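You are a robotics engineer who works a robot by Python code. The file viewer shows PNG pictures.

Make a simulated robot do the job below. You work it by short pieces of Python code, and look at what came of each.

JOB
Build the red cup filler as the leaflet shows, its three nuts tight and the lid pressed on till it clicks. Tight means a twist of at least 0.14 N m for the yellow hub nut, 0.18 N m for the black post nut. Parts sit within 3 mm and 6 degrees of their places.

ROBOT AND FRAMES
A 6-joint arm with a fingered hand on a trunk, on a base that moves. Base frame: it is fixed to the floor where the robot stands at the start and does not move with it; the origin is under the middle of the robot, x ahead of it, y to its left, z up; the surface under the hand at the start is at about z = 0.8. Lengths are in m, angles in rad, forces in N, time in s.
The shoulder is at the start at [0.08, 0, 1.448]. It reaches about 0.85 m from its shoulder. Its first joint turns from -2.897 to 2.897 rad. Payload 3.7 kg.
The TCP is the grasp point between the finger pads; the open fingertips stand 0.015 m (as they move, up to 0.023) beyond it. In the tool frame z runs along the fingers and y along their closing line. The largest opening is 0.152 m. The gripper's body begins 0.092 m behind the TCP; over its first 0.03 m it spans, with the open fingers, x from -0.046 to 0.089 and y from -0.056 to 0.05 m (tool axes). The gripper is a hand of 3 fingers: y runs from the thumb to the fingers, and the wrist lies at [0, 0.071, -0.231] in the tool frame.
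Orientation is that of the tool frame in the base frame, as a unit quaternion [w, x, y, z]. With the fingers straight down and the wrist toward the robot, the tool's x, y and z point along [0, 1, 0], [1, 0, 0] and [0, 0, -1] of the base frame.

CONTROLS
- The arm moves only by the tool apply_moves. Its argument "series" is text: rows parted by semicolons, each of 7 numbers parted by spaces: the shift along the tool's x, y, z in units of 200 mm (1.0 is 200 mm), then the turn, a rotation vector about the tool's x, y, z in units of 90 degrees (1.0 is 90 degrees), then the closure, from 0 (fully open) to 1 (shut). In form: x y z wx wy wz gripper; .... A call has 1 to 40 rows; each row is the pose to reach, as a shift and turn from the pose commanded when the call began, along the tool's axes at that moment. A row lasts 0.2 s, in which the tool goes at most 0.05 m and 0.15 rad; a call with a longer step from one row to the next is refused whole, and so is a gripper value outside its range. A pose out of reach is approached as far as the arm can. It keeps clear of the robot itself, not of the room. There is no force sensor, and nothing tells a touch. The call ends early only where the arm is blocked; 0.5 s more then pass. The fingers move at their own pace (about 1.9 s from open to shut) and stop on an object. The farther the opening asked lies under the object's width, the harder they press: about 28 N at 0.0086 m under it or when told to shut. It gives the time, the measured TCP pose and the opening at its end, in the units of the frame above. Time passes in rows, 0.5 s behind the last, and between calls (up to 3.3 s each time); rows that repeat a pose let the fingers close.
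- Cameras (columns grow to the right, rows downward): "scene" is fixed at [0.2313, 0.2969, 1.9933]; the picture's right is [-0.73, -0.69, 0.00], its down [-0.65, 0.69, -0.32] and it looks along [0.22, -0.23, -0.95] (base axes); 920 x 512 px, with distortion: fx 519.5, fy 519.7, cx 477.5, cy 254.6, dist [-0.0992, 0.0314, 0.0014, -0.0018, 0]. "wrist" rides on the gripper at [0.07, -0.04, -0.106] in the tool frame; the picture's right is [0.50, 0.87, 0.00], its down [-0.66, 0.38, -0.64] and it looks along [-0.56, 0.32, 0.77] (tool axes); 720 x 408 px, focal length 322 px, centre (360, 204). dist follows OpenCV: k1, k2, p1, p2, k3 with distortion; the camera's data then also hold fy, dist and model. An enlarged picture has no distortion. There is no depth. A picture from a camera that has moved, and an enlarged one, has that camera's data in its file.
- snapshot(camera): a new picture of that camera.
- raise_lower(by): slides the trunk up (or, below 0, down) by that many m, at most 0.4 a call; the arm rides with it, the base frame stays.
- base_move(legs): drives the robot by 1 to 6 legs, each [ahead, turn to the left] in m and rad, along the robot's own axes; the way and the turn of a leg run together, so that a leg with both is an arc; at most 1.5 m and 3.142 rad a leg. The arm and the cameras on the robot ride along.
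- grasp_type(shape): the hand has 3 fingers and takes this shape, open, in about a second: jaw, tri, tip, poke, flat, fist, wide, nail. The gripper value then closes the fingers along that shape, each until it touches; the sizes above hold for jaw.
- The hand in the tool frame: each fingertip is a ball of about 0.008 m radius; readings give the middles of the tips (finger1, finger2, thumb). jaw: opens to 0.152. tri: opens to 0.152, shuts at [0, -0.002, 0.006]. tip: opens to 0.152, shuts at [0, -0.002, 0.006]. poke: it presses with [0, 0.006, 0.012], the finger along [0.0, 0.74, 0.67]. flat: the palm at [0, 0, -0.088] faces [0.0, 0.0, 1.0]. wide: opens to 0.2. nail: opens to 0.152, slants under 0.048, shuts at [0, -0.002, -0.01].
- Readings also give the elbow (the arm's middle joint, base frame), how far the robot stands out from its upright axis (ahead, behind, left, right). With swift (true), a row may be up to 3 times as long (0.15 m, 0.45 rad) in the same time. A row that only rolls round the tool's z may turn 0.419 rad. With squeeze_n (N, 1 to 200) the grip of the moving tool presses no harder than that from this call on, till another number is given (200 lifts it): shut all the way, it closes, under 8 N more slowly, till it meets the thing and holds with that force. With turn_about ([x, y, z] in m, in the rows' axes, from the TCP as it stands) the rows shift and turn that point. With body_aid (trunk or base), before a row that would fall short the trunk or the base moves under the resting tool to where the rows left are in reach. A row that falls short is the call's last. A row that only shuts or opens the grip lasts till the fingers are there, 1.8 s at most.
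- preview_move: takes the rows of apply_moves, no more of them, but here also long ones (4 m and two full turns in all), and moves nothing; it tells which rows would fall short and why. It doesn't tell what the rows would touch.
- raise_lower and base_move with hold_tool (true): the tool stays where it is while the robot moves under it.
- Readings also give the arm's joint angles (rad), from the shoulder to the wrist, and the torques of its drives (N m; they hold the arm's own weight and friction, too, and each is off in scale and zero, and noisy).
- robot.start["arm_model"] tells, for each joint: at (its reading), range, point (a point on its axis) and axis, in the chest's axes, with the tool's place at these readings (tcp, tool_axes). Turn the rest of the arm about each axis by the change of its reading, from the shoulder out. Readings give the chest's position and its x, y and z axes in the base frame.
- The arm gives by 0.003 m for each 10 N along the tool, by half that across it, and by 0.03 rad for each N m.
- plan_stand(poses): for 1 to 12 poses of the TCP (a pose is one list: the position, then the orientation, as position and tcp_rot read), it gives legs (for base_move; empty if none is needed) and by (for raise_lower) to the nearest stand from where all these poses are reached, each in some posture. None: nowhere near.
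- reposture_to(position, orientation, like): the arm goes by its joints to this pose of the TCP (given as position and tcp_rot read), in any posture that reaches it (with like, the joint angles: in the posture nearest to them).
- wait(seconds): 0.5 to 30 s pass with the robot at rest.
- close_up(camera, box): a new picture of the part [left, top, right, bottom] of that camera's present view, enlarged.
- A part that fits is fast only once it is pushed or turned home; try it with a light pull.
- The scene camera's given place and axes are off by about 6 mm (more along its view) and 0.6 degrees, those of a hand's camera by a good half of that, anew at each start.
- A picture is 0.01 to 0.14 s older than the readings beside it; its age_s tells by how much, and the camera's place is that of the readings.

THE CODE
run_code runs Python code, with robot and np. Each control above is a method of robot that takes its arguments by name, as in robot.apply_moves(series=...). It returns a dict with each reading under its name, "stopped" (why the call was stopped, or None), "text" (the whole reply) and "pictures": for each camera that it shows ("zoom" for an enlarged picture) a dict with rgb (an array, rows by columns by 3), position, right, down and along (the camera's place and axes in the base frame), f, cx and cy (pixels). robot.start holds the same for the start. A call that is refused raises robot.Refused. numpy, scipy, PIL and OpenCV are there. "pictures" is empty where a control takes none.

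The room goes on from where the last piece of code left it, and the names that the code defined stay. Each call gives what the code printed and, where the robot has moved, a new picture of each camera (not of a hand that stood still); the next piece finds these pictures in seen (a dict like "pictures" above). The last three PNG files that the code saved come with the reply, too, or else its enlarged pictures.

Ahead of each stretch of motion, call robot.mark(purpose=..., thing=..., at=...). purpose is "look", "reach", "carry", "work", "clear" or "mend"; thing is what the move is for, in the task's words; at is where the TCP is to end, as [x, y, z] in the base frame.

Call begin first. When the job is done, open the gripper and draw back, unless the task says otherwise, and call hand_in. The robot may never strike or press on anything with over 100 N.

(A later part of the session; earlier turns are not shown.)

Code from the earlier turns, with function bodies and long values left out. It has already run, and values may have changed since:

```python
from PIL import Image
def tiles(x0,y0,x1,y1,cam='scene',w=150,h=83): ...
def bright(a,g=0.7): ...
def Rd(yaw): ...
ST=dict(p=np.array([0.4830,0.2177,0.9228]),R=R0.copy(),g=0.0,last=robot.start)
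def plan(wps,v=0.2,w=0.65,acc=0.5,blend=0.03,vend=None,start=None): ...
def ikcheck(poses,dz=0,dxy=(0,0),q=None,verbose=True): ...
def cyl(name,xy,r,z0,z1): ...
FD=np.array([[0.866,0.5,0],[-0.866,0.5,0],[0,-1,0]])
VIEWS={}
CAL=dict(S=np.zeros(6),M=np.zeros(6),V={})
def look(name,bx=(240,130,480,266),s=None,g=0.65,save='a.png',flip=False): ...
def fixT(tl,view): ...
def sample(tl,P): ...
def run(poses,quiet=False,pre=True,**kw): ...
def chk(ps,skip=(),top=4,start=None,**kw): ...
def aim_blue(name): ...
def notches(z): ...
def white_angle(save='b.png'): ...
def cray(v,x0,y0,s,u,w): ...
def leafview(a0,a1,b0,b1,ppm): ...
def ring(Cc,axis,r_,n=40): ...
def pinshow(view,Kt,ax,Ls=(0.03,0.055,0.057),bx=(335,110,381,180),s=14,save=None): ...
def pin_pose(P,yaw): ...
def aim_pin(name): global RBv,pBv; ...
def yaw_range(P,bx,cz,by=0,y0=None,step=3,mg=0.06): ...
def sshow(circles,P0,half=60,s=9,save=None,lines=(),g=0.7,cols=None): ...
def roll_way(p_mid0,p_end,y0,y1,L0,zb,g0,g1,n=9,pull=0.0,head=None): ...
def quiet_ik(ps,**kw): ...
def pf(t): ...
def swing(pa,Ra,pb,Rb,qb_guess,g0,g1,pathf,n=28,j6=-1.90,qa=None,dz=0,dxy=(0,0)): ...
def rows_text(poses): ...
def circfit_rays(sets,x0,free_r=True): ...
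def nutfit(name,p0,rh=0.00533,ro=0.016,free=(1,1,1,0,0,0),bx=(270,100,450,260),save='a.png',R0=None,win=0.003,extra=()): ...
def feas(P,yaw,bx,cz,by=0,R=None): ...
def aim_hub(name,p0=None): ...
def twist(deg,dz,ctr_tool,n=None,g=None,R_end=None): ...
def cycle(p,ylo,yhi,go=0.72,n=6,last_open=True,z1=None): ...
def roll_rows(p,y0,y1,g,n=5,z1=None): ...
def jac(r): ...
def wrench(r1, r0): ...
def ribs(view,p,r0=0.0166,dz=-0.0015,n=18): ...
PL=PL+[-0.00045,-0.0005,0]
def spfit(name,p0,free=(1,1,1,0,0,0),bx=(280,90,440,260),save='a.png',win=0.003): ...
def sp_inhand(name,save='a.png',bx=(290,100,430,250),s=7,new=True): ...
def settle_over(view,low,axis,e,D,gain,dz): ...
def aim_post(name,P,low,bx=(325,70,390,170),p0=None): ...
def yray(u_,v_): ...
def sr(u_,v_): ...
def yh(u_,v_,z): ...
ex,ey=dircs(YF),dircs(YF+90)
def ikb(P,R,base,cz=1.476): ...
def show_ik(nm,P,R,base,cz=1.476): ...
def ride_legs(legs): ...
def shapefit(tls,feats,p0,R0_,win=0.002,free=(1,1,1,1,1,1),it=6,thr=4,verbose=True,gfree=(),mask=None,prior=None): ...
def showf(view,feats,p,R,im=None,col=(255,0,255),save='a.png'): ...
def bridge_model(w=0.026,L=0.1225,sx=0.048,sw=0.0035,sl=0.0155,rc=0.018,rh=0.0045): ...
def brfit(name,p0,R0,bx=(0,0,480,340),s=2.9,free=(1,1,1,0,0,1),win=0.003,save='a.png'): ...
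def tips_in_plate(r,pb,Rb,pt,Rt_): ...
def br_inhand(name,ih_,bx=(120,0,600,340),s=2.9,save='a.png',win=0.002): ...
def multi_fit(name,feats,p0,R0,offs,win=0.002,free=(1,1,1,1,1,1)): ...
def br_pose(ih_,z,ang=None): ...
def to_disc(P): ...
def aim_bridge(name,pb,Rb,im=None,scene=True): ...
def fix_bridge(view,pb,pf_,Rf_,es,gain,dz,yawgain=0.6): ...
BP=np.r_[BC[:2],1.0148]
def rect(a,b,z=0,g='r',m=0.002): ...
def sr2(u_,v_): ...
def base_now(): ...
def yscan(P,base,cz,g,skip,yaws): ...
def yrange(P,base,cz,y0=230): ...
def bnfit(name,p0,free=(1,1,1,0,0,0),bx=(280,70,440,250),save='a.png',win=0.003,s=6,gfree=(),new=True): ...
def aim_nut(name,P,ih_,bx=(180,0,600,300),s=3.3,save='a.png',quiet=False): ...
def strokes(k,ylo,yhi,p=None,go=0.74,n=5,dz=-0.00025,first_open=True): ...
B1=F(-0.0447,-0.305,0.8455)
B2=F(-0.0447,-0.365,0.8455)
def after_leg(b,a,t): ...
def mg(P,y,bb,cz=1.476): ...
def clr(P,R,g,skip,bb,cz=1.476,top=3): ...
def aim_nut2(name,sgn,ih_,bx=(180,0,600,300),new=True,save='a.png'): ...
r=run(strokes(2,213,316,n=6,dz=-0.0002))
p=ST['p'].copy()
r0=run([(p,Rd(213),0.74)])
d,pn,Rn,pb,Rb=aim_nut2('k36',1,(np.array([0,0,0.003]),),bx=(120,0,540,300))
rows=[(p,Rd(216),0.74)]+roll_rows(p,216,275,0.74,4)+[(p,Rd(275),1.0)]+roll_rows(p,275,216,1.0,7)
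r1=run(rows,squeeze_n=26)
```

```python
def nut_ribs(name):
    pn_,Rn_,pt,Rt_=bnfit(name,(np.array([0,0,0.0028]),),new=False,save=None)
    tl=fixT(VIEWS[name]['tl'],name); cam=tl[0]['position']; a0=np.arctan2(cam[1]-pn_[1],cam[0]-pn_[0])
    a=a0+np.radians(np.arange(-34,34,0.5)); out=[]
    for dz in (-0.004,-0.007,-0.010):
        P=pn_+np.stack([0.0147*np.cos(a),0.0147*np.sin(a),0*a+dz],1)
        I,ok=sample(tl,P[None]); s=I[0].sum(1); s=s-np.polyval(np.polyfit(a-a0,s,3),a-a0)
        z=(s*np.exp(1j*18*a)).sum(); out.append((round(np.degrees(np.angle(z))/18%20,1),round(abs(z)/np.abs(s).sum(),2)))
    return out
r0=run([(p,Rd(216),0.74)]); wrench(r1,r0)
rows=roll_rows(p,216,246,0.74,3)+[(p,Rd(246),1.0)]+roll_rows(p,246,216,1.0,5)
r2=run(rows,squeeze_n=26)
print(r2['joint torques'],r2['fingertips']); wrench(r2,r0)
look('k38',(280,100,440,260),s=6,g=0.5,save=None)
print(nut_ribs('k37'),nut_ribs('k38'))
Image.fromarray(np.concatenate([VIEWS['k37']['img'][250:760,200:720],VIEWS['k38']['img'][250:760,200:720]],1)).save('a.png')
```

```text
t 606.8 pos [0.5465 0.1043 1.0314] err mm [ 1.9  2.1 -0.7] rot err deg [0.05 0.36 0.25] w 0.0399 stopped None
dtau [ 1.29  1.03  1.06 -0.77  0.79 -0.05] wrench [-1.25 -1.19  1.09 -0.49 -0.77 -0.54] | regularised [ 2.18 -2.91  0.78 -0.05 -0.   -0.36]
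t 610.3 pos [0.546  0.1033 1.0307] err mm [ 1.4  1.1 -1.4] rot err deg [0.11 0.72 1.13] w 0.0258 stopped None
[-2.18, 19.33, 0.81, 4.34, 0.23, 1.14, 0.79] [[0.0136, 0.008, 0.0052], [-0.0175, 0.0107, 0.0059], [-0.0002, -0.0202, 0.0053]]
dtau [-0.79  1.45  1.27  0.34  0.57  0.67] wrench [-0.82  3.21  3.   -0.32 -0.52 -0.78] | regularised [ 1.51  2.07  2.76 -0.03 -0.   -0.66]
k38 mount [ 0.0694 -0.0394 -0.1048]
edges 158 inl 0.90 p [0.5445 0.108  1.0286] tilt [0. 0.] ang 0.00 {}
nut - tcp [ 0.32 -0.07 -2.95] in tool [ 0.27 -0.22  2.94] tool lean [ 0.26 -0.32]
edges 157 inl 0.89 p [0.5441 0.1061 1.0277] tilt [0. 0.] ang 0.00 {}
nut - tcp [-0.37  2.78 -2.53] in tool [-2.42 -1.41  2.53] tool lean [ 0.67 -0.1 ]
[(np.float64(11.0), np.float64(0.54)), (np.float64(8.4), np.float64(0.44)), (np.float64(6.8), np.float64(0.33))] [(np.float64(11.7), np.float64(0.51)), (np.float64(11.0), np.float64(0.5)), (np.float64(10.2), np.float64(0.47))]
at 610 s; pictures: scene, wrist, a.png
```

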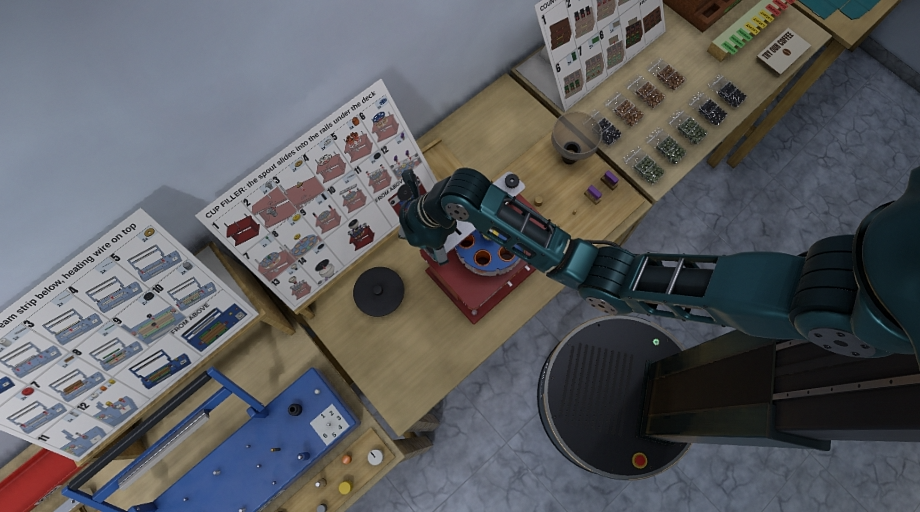

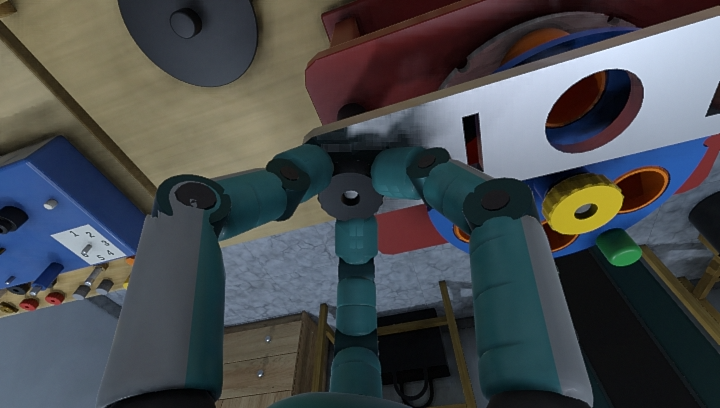

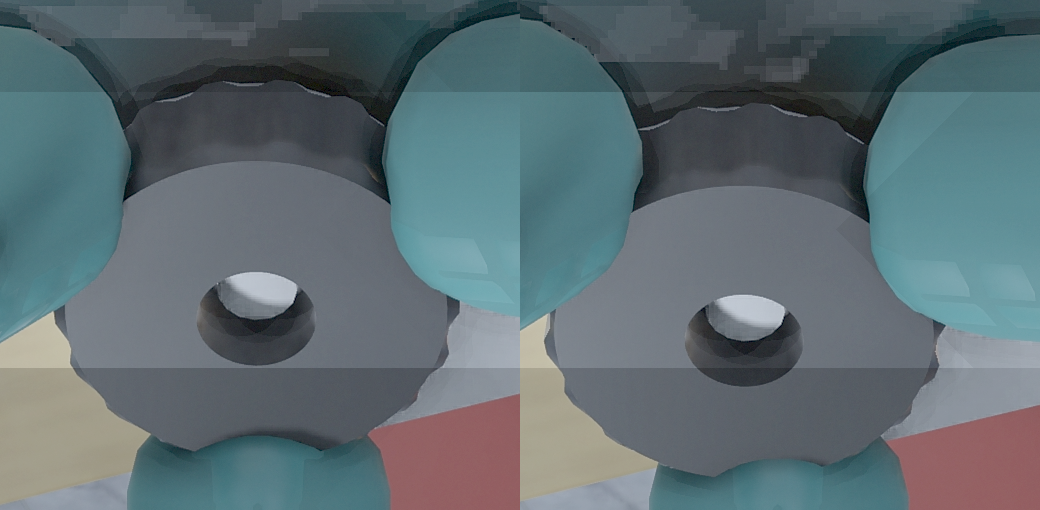

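```python
cyl('bnL',PL[:2],0.015,1.0148,1.0288)
print(list(VIEWS.keys()))
```

```text
['w1', 'w2', 'w3', 'w4', 'w5', 'w5b', 'w6', 'w7', 'w8', 'w9', 'w10', 'w11', 'w12', 'w13', 'w14', 'w15', 'w16', 'w17', 'w18', 'w19', 'w20', 'w21', 'w22', 'w23', 'w24', 'w25', 'w26', 'w27', 'w28', 'w29', 'w30', 'w31', 'w32', 'w33', 'w34', 'w34b', 'w35', 'w36', 'w37', 'w38', 'w39', 'w40', 'w41', 'w42', 'c0a', 'c0b', 'c0c', 'c0d', 'c1a', 'c1b', 'c1c', 'c1d', 'c2a', 'c2b', 'c2c', 'c2d', 'c3o', 'c3a', 'c3b', 'c3m', 'c3c', 'c3d', 'c3e', 'h1', 'c4o', 'c4a', 'c4w', 'c4b', 'c4m', 'c4c', 'c4d', 'c4e', 'c5o', 'c5a', 'c5b', 'c5m', 'c5c', 'c5d', 'c5e', 'b0', 'b1', 'b2', 'b3', 'b4', 'b5', 'b6', 'b7', 'b8', 'b9', 'b10', 'p0', 'p1', 'p2', 'p3', 'p3b', 'p4', 'p5', 'p6', 'p7', 'y0', 'y1', 'y2', 'y3', 'y4', 'y5', 'y6', 'y7', 'y8', 'y9', 'y10', 'y11', 'y12_0', 'y12_1', 'y12_2', 'y13', 'y14', 'y15', 'y16', 'y17', 's0', 's1', 's2', 's3', 's4', 's5', 's6', 's7', 's8', 's9', 's10', 'g0', 'tmp', 'g1', 'g2', 'g3', 'g4', 'g5', 'g6', 'g7', 'g8', 'g9', 'g10', 'g11', 'g12', 'g13', 'g14', 'g15', 'n0', 'n1', 'n2', 'n3', 'n4', 'n5', 'n6', 'n7', 'n8_0', 'n8_1', 'k20', 'k21', 'k22', 'k23', 'k24', 'k24b', 'k25', 'k26', 'k27', 'k28', 'k29', 'k30', 'k31', 'k32', 'k33', 'k34', 'k35', 'k36', 'k37', 'k38']
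at 610 s; pictures: none, as the robot has not moved
```

```python
z1=robot.close_up(camera='scene',box=[370,130,430,200])['pictures']['zoom']['rgb']
z2=robot.close_up(camera='scene',box=[275,205,395,305])['pictures']['zoom']['rgb']
print(z1.shape,z2.shape)
def rot_(im,a,s=1.0):
    im=Image.fromarray(bright(im,0.8)); im=im.resize((int(im.width*s),int(im.height*s)),Image.LANCZOS); return im.rotate(a,resample=Image.BICUBIC,expand=True)
rot_(z1,-36,1.0).save('a.png'); rot_(z2,-36,1.2).save('b.png')
for n in ('y5','s0','n0','n1'):
    v=VIEWS[n]; print(n,v['bx'],v['pose'][0].round(3),v['img'].shape)
Image.fromarray(VIEWS['y5']['img']).save('c.png')
```

```text
(511, 920, 3) (511, 920, 3)
y5 (240, 30, 560, 200) [ 0.454 -0.243  0.98 ] (680, 1280, 3)
s0 (280, 90, 440, 260) [ 0.423 -0.23   0.862] (1020, 960, 3)
n0 (280, 70, 440, 250) [ 0.359 -0.335  0.85 ] (1080, 960, 3)
n1 (290, 110, 430, 250) [ 0.358 -0.337  0.827] (980, 980, 3)
at 610 s; pictures: a.png, b.png, c.png
```

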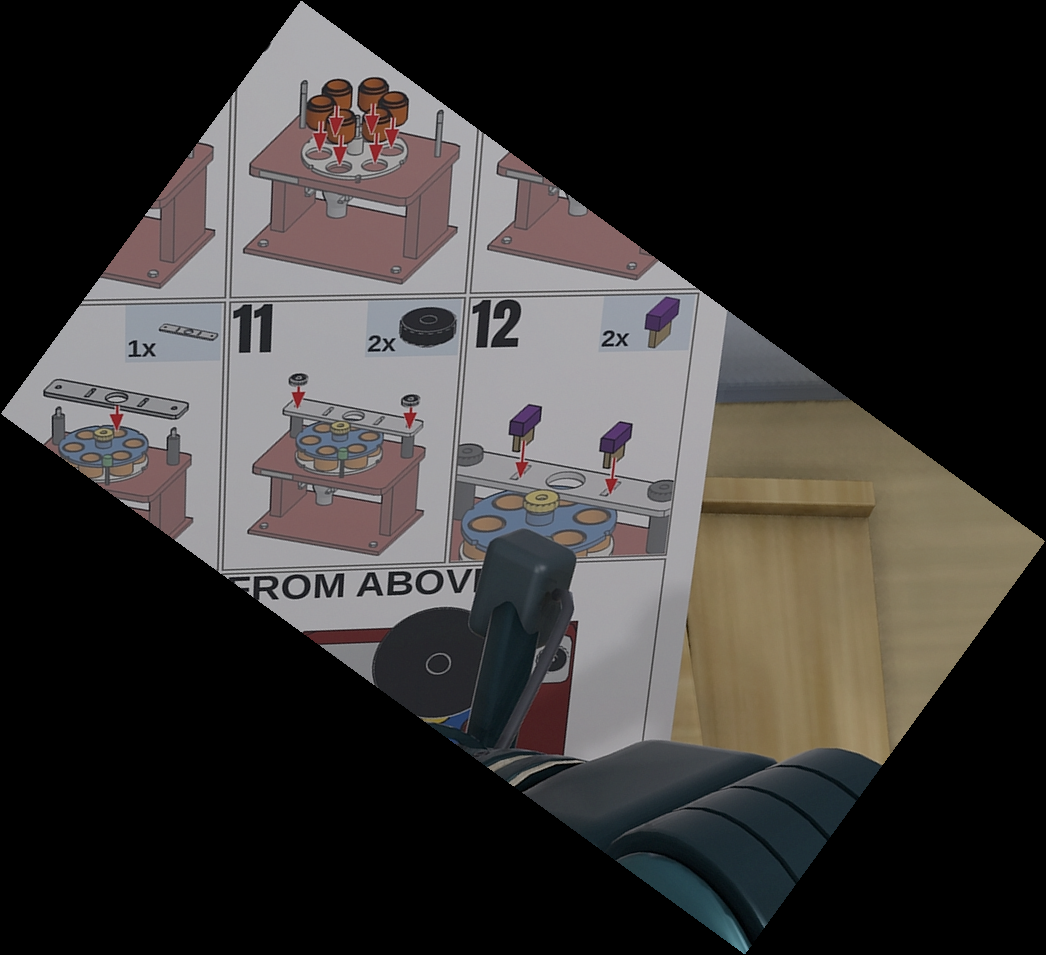

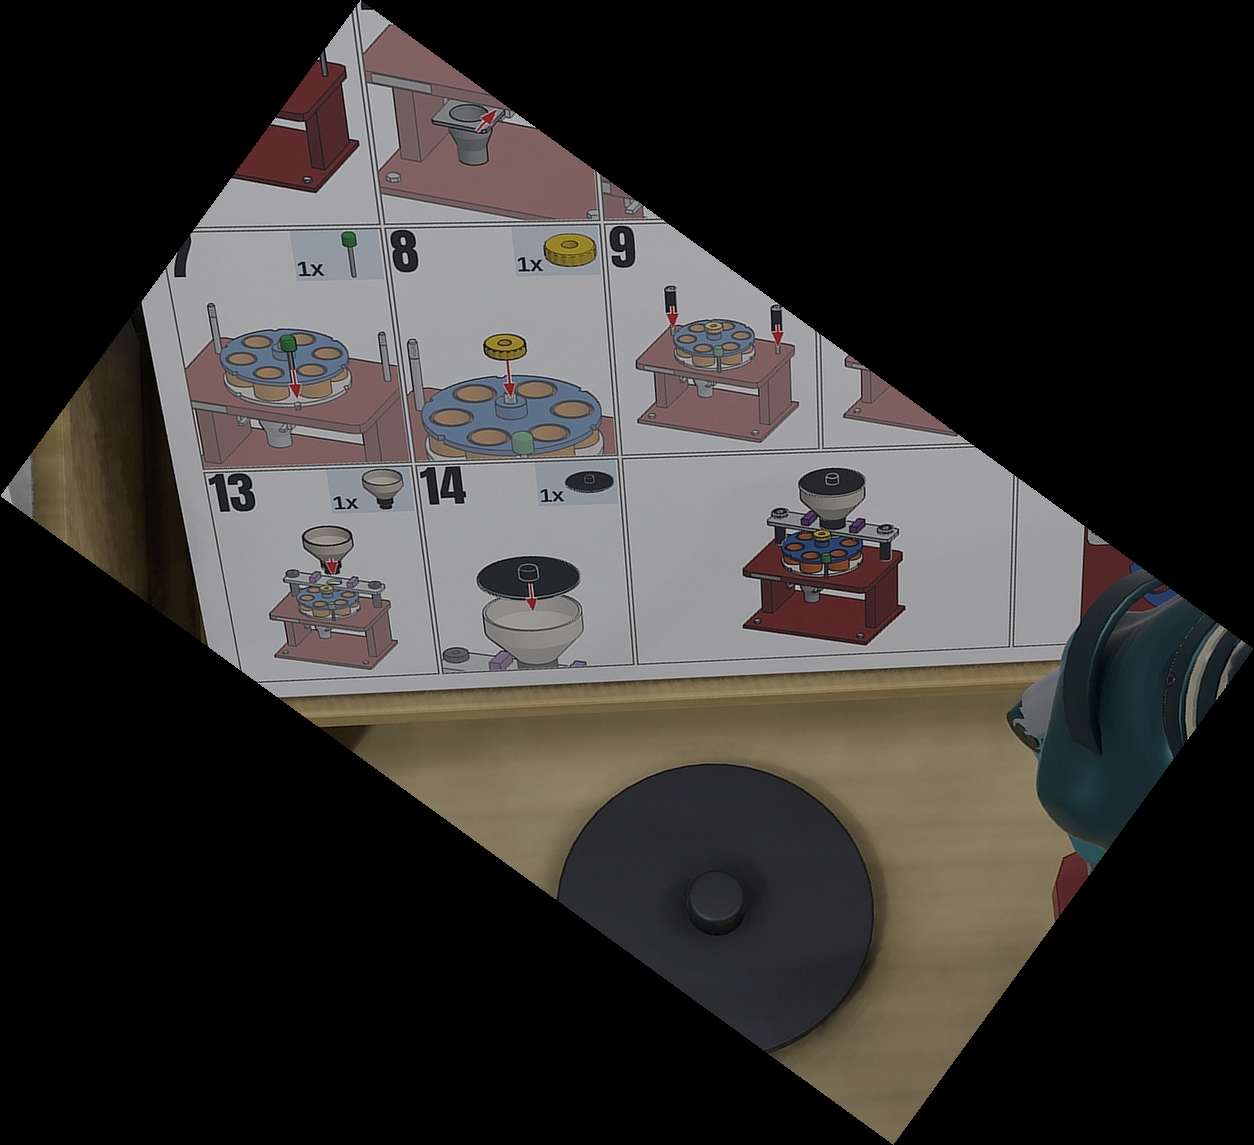

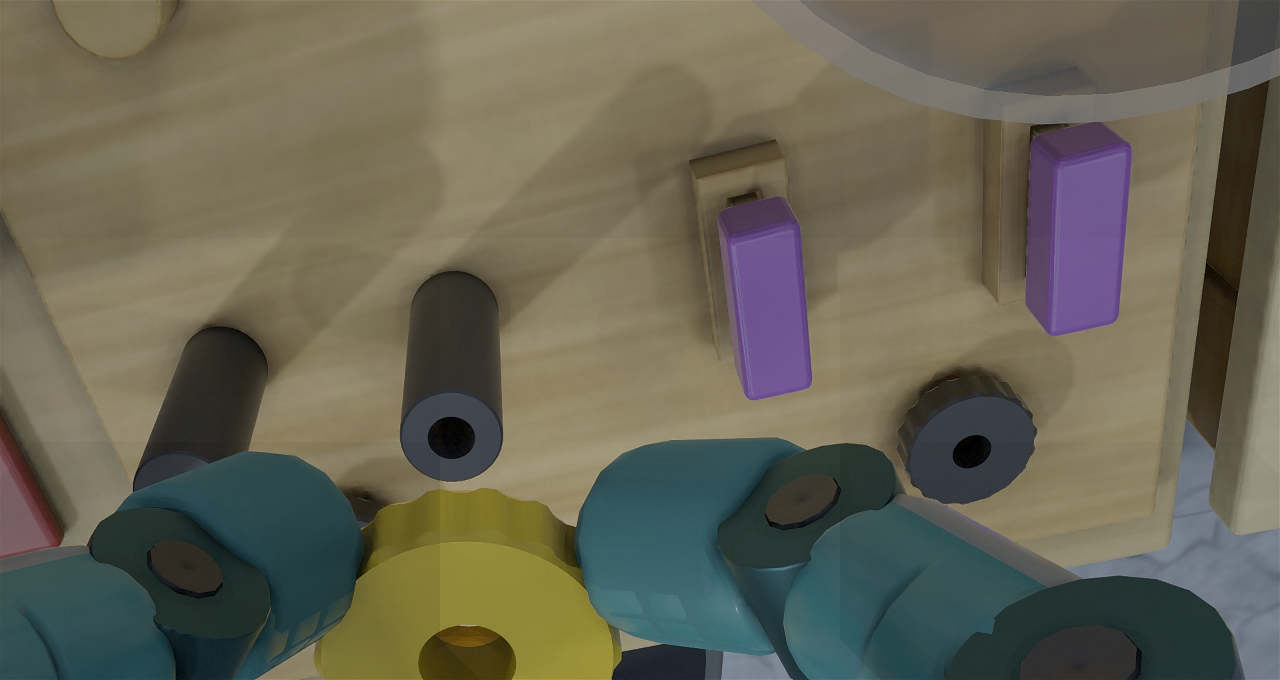

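```python
z1=robot.close_up(camera='scene',box=[390,135,425,160])['pictures']['zoom']['rgb']
rot_(z1,-36,1.0).save('a.png')
b=base_now()
Yb=205.4
g1=B1+[0,0,0.024]-0.004*ey*(-1)
print(FD)
for nm,P in (('B1',B1),('B2',B2)):
  for s in (-1,1):
    print(nm,s,clr(P+[0,0,-0.001]+s*0.004*ey,Rd(Yb),0.76,('br1' if nm=='B1' else 'br2',),b,top=4))
```

```text
[[ 0.866  0.5    0.   ]
 [-0.866  0.5    0.   ]
 [ 0.    -1.     0.   ]]
B1 -1 e 0.0 mg 0.89 q3 0.95 [(3, 'br2:f0.1'), (12, 'bh1:f1.0'), (12, 'hopper:cam'), (21, 'bh2:f0.0')]
B1 1 e 0.0 mg 0.89 q3 0.98 [(9, 'br2:f0.1'), (12, 'hopper:cam'), (13, 'bh1:f1.0'), (23, 'tray:f0.0')]
B2 -1 e 0.0 mg 0.58 q3 0.61 [(-1, 'hopper:f2.2'), (4, 'hcone1:f2.2'), (12, 'bh2:f1.0'), (16, 'hcone2:f2.2')]
B2 1 e 0.0 mg 0.64 q3 0.68 [(-1, 'hopper:f2.2'), (4, 'hcone1:f2.2'), (13, 'bh2:f1.0'), (16, 'hcone2:f2.2')]
at 610 s; pictures: a.png
```

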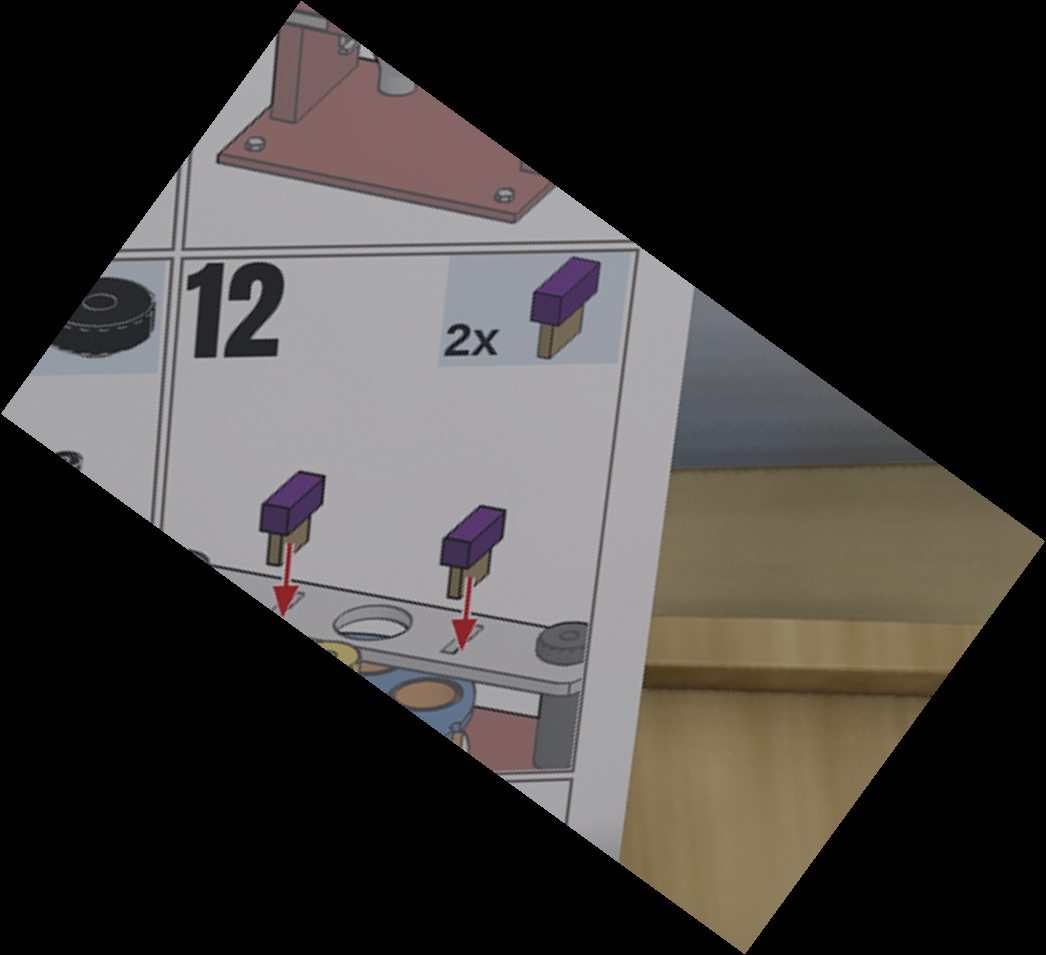

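```python
ims=[]
for n in ('h1','y0','g0'):
    v=VIEWS[n]; print(n,v['bx'],v['pose'][0].round(3),v['img'].shape, n in CAL['V'])
Image.fromarray(VIEWS['h1']['img']).save('a.png');Image.fromarray(VIEWS['y0']['img']).save('b.png');Image.fromarray(VIEWS['g0']['img']).save('c.png')
```

```text
h1 (0, 0, 720, 408) [ 0.544 -0.353  1.057] (816, 1440, 3) False
y0 (0, 0, 720, 408) [ 0.603 -0.233  1.02 ] (816, 1440, 3) True
g0 (0, 0, 720, 408) [ 0.696 -0.166  1.01 ] (816, 1440, 3) True
at 610 s; pictures: a.png, b.png, c.png
```

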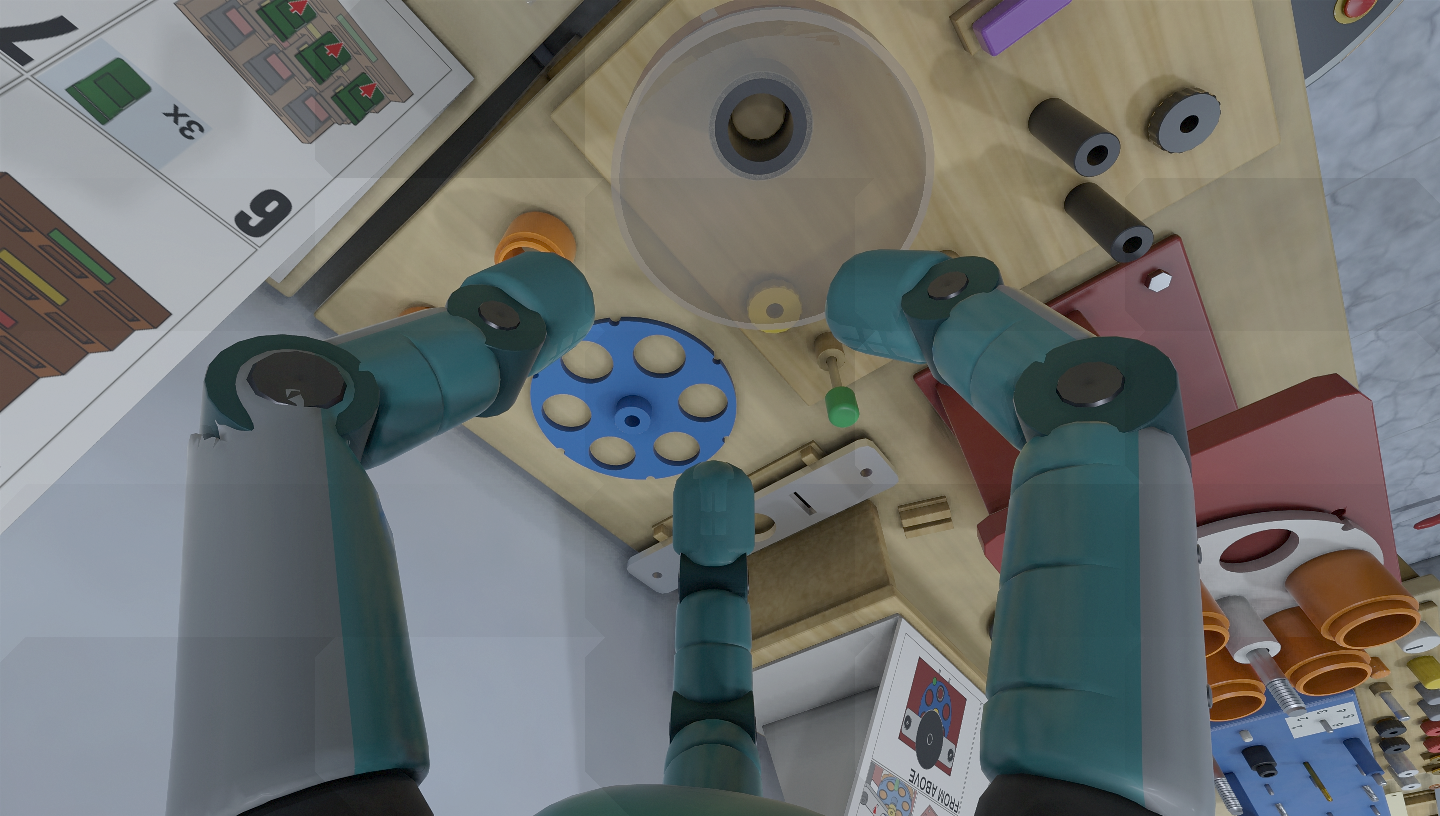

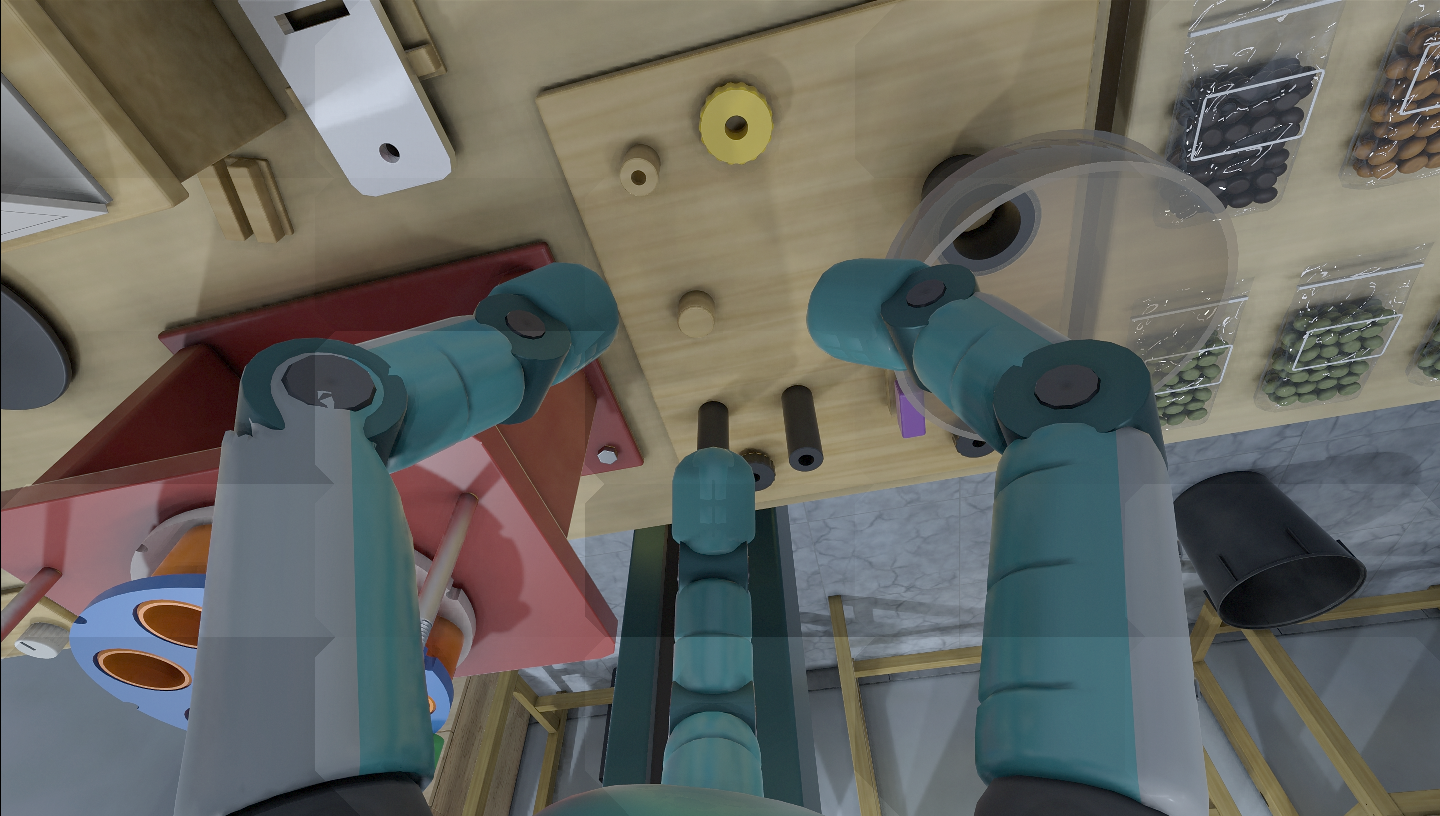

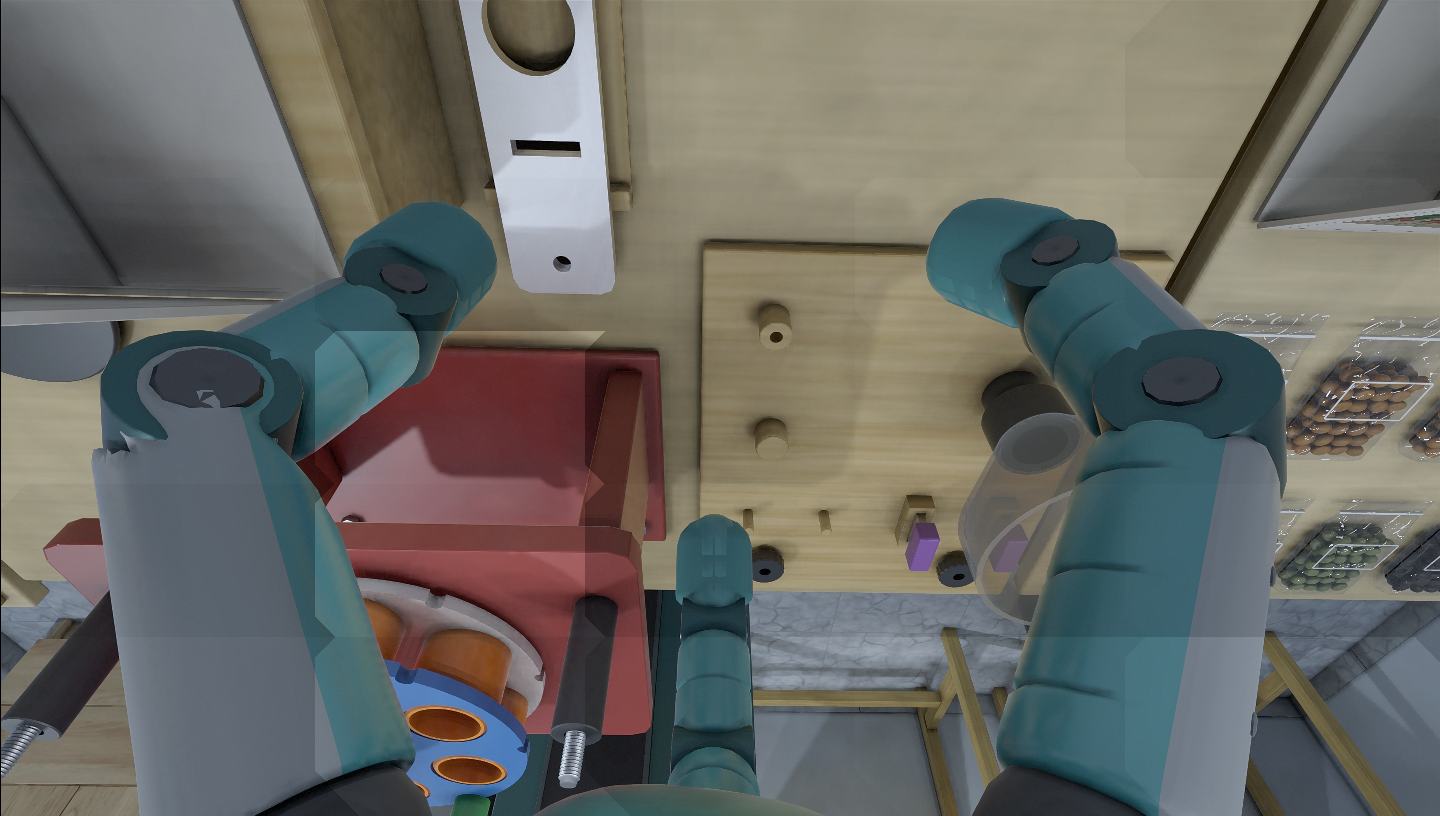

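```python
CAL['V'].setdefault('h1',np.zeros(6))
tlS=tiles(540,100,690,183)
tls=[fixT(VIEWS[n]['tl'],n) for n in ('h1','y0','g0')]+[fixT(tlS,'S')]
HR=[('c',(0,0,0),0.058,'o'),('c',(0,0,0),0.055,'i')]
ph,Rh=shapefit(tls,HR,np.array([0.529,-0.339,0.934]),np.eye(3),win=0.0014,free=(1,1,1,0,0,0),it=6,thr=2,gfree=('o','i'))
HM=[('c',(0,0,0),0.058,'o'),('c',(0,0,0),0.055,'i'),('c',(0,0,-0.025),0.058,'cy'),('c',(0,0,-0.071),0.0215,'ct'),('c',(0,0,-0.071),0.0145,'bore'),('c',(0,0,-0.103),0.0215,'cb'),('c',(0,0,-0.125),0.018,'nb')]
ims=[showf(n,HM,ph,Rh,save=None) for n in ('h1','y0','g0')]
Image.fromarray(ims[0][0:400,560:1000]).resize((1100,1000),Image.LANCZOS).save('a.png')
Image.fromarray(ims[1][100:480,860:1280]).resize((1050,950),Image.LANCZOS).save('b.png')
Image.fromarray(ims[2][340:660,920:1180]).resize((910,1120),Image.LANCZOS).save('c.png')
```

```text
edges 1081 inl 0.75 p [ 0.5299 -0.3392  0.9341] tilt [0. 0.] ang 0.00 {'o': -0.06, 'i': -0.11}
at 610 s; pictures: a.png, b.png, c.png
```

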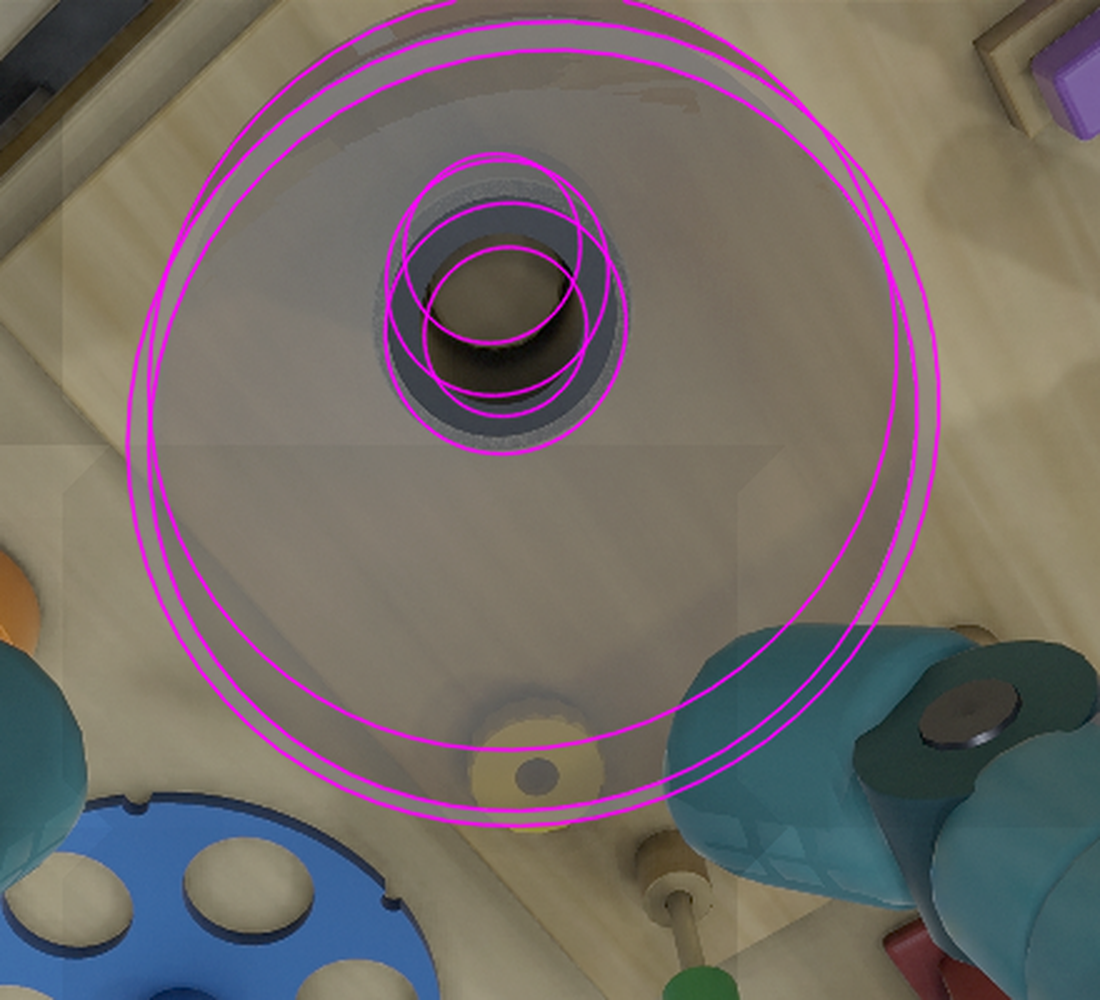

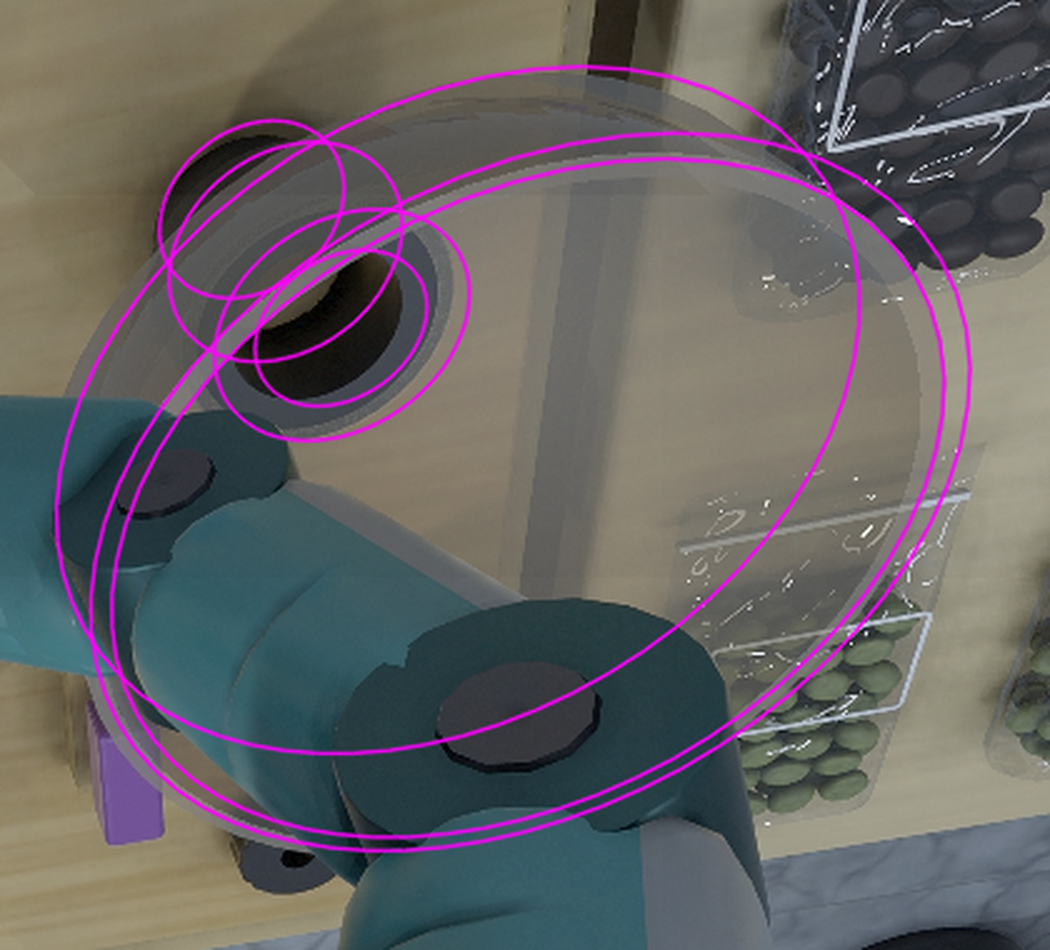

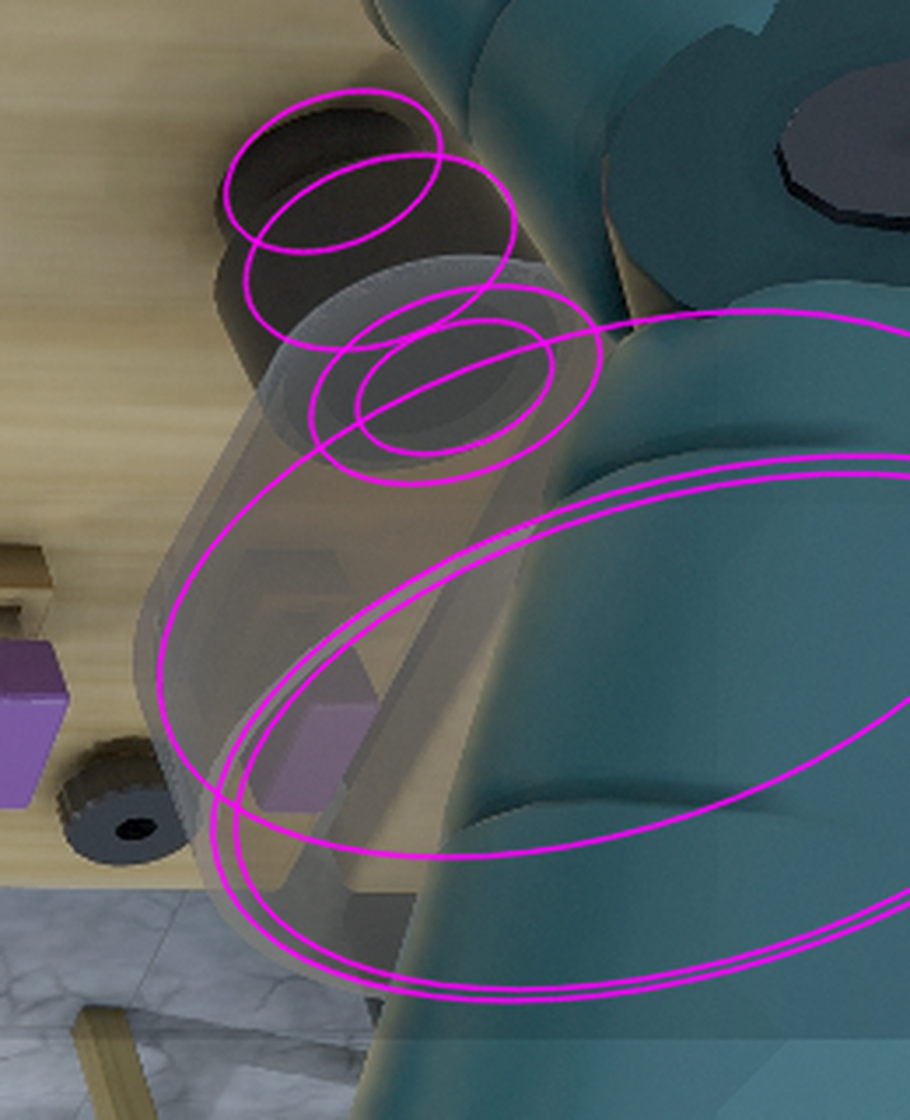

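```python
for n,p0 in (('h1',[0.530,-0.339,0.934]),('y0',[0.527,-0.337,0.934]),('S',[0.529,-0.339,0.934])):
    tl=fixT(tlS,'S') if n=='S' else fixT(VIEWS[n]['tl'],n)
    print(n); shapefit([tl],HR,np.array(p0),np.eye(3),win=0.0012,free=(1,1,1,0,0,0),it=6,thr=2)
p=ST['p'].copy(); G=0.76
rel=[(p,Rd(216),0.74)]
hov=B1+0.004*ey+[-0.001,-0.001,0.030]
way=plan([(p+[0,0,0.04],Rd(216),G,0.12),(np.array([0.47,-0.10,1.085]),Rd(208),G),(np.array([0.415,-0.275,1.02]),Rd(Yb),G),(hov+[0,0,0.06],Rd(Yb),G),(hov,Rd(Yb),G,0.12)],v=0.25,blend=0.05,start=rel[-1])
print(len(way)); chk(way,skip=('bnL',),top=7,start=rel[-1]); ikcheck(way)
```

```text
h1
edges 343 inl 0.99 p [ 0.5302 -0.339   0.9335] tilt [0. 0.] ang 0.00 {}
y0
edges 331 inl 0.94 p [ 0.5275 -0.3376  0.9329] tilt [0. 0.] ang 0.00 {}
S
edges 359 inl 0.99 p [ 0.5299 -0.3406  0.9312] tilt [0. 0.] ang 0.00 {}
17
rows 51 ik err 0.0000 margin 0.18 end q [ 1.22  0.32  1.16  0.67 -1.23  1.85] max dq 0.05
clear: bridgeP 8mm(f0.0,row 0), postL 12mm(f1.0,row 0), br1 18mm(f2.0,row 50), spL 20mm(f1.0,row 0), hopper 24mm(f2.2,row 48), br2 31mm(f0.0,row 50), wdisc 35mm(f0.0,row 0)
rows 17 ik err 0.0000 margin 0.18 end q [ 1.22  0.32  1.16  0.67 -1.23  1.85] max dq 0.13
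at 610 s; pictures: none, as the robot has not moved
```

```python
robot.mark(purpose='clear',thing='second black post nut',at=[float(v) for v in p+[0,0,0.04]])
run(rel)
robot.mark(purpose='reach',thing='purple brush',at=[float(v) for v in B1+0.004*ey])
run(way)
look('u0',(200,30,520,260),s=4,g=0.6); CAL['V']['u0']=np.zeros(6)
```

```text
t 611.8 pos [0.5459 0.106  1.0319] err mm [ 1.3  3.8 -0.2] rot err deg [0.11 0.72 0.25] w 0.0391 stopped None
t 615.5 pos [ 0.4178 -0.29    0.8762] err mm [1.4 2.  0.7] rot err deg [0.21 0.55 0.33] w 0.0371 stopped None
u0 mount [ 0.0685 -0.0407 -0.1048]
at 616 s; pictures: scene, wrist, a.png
```

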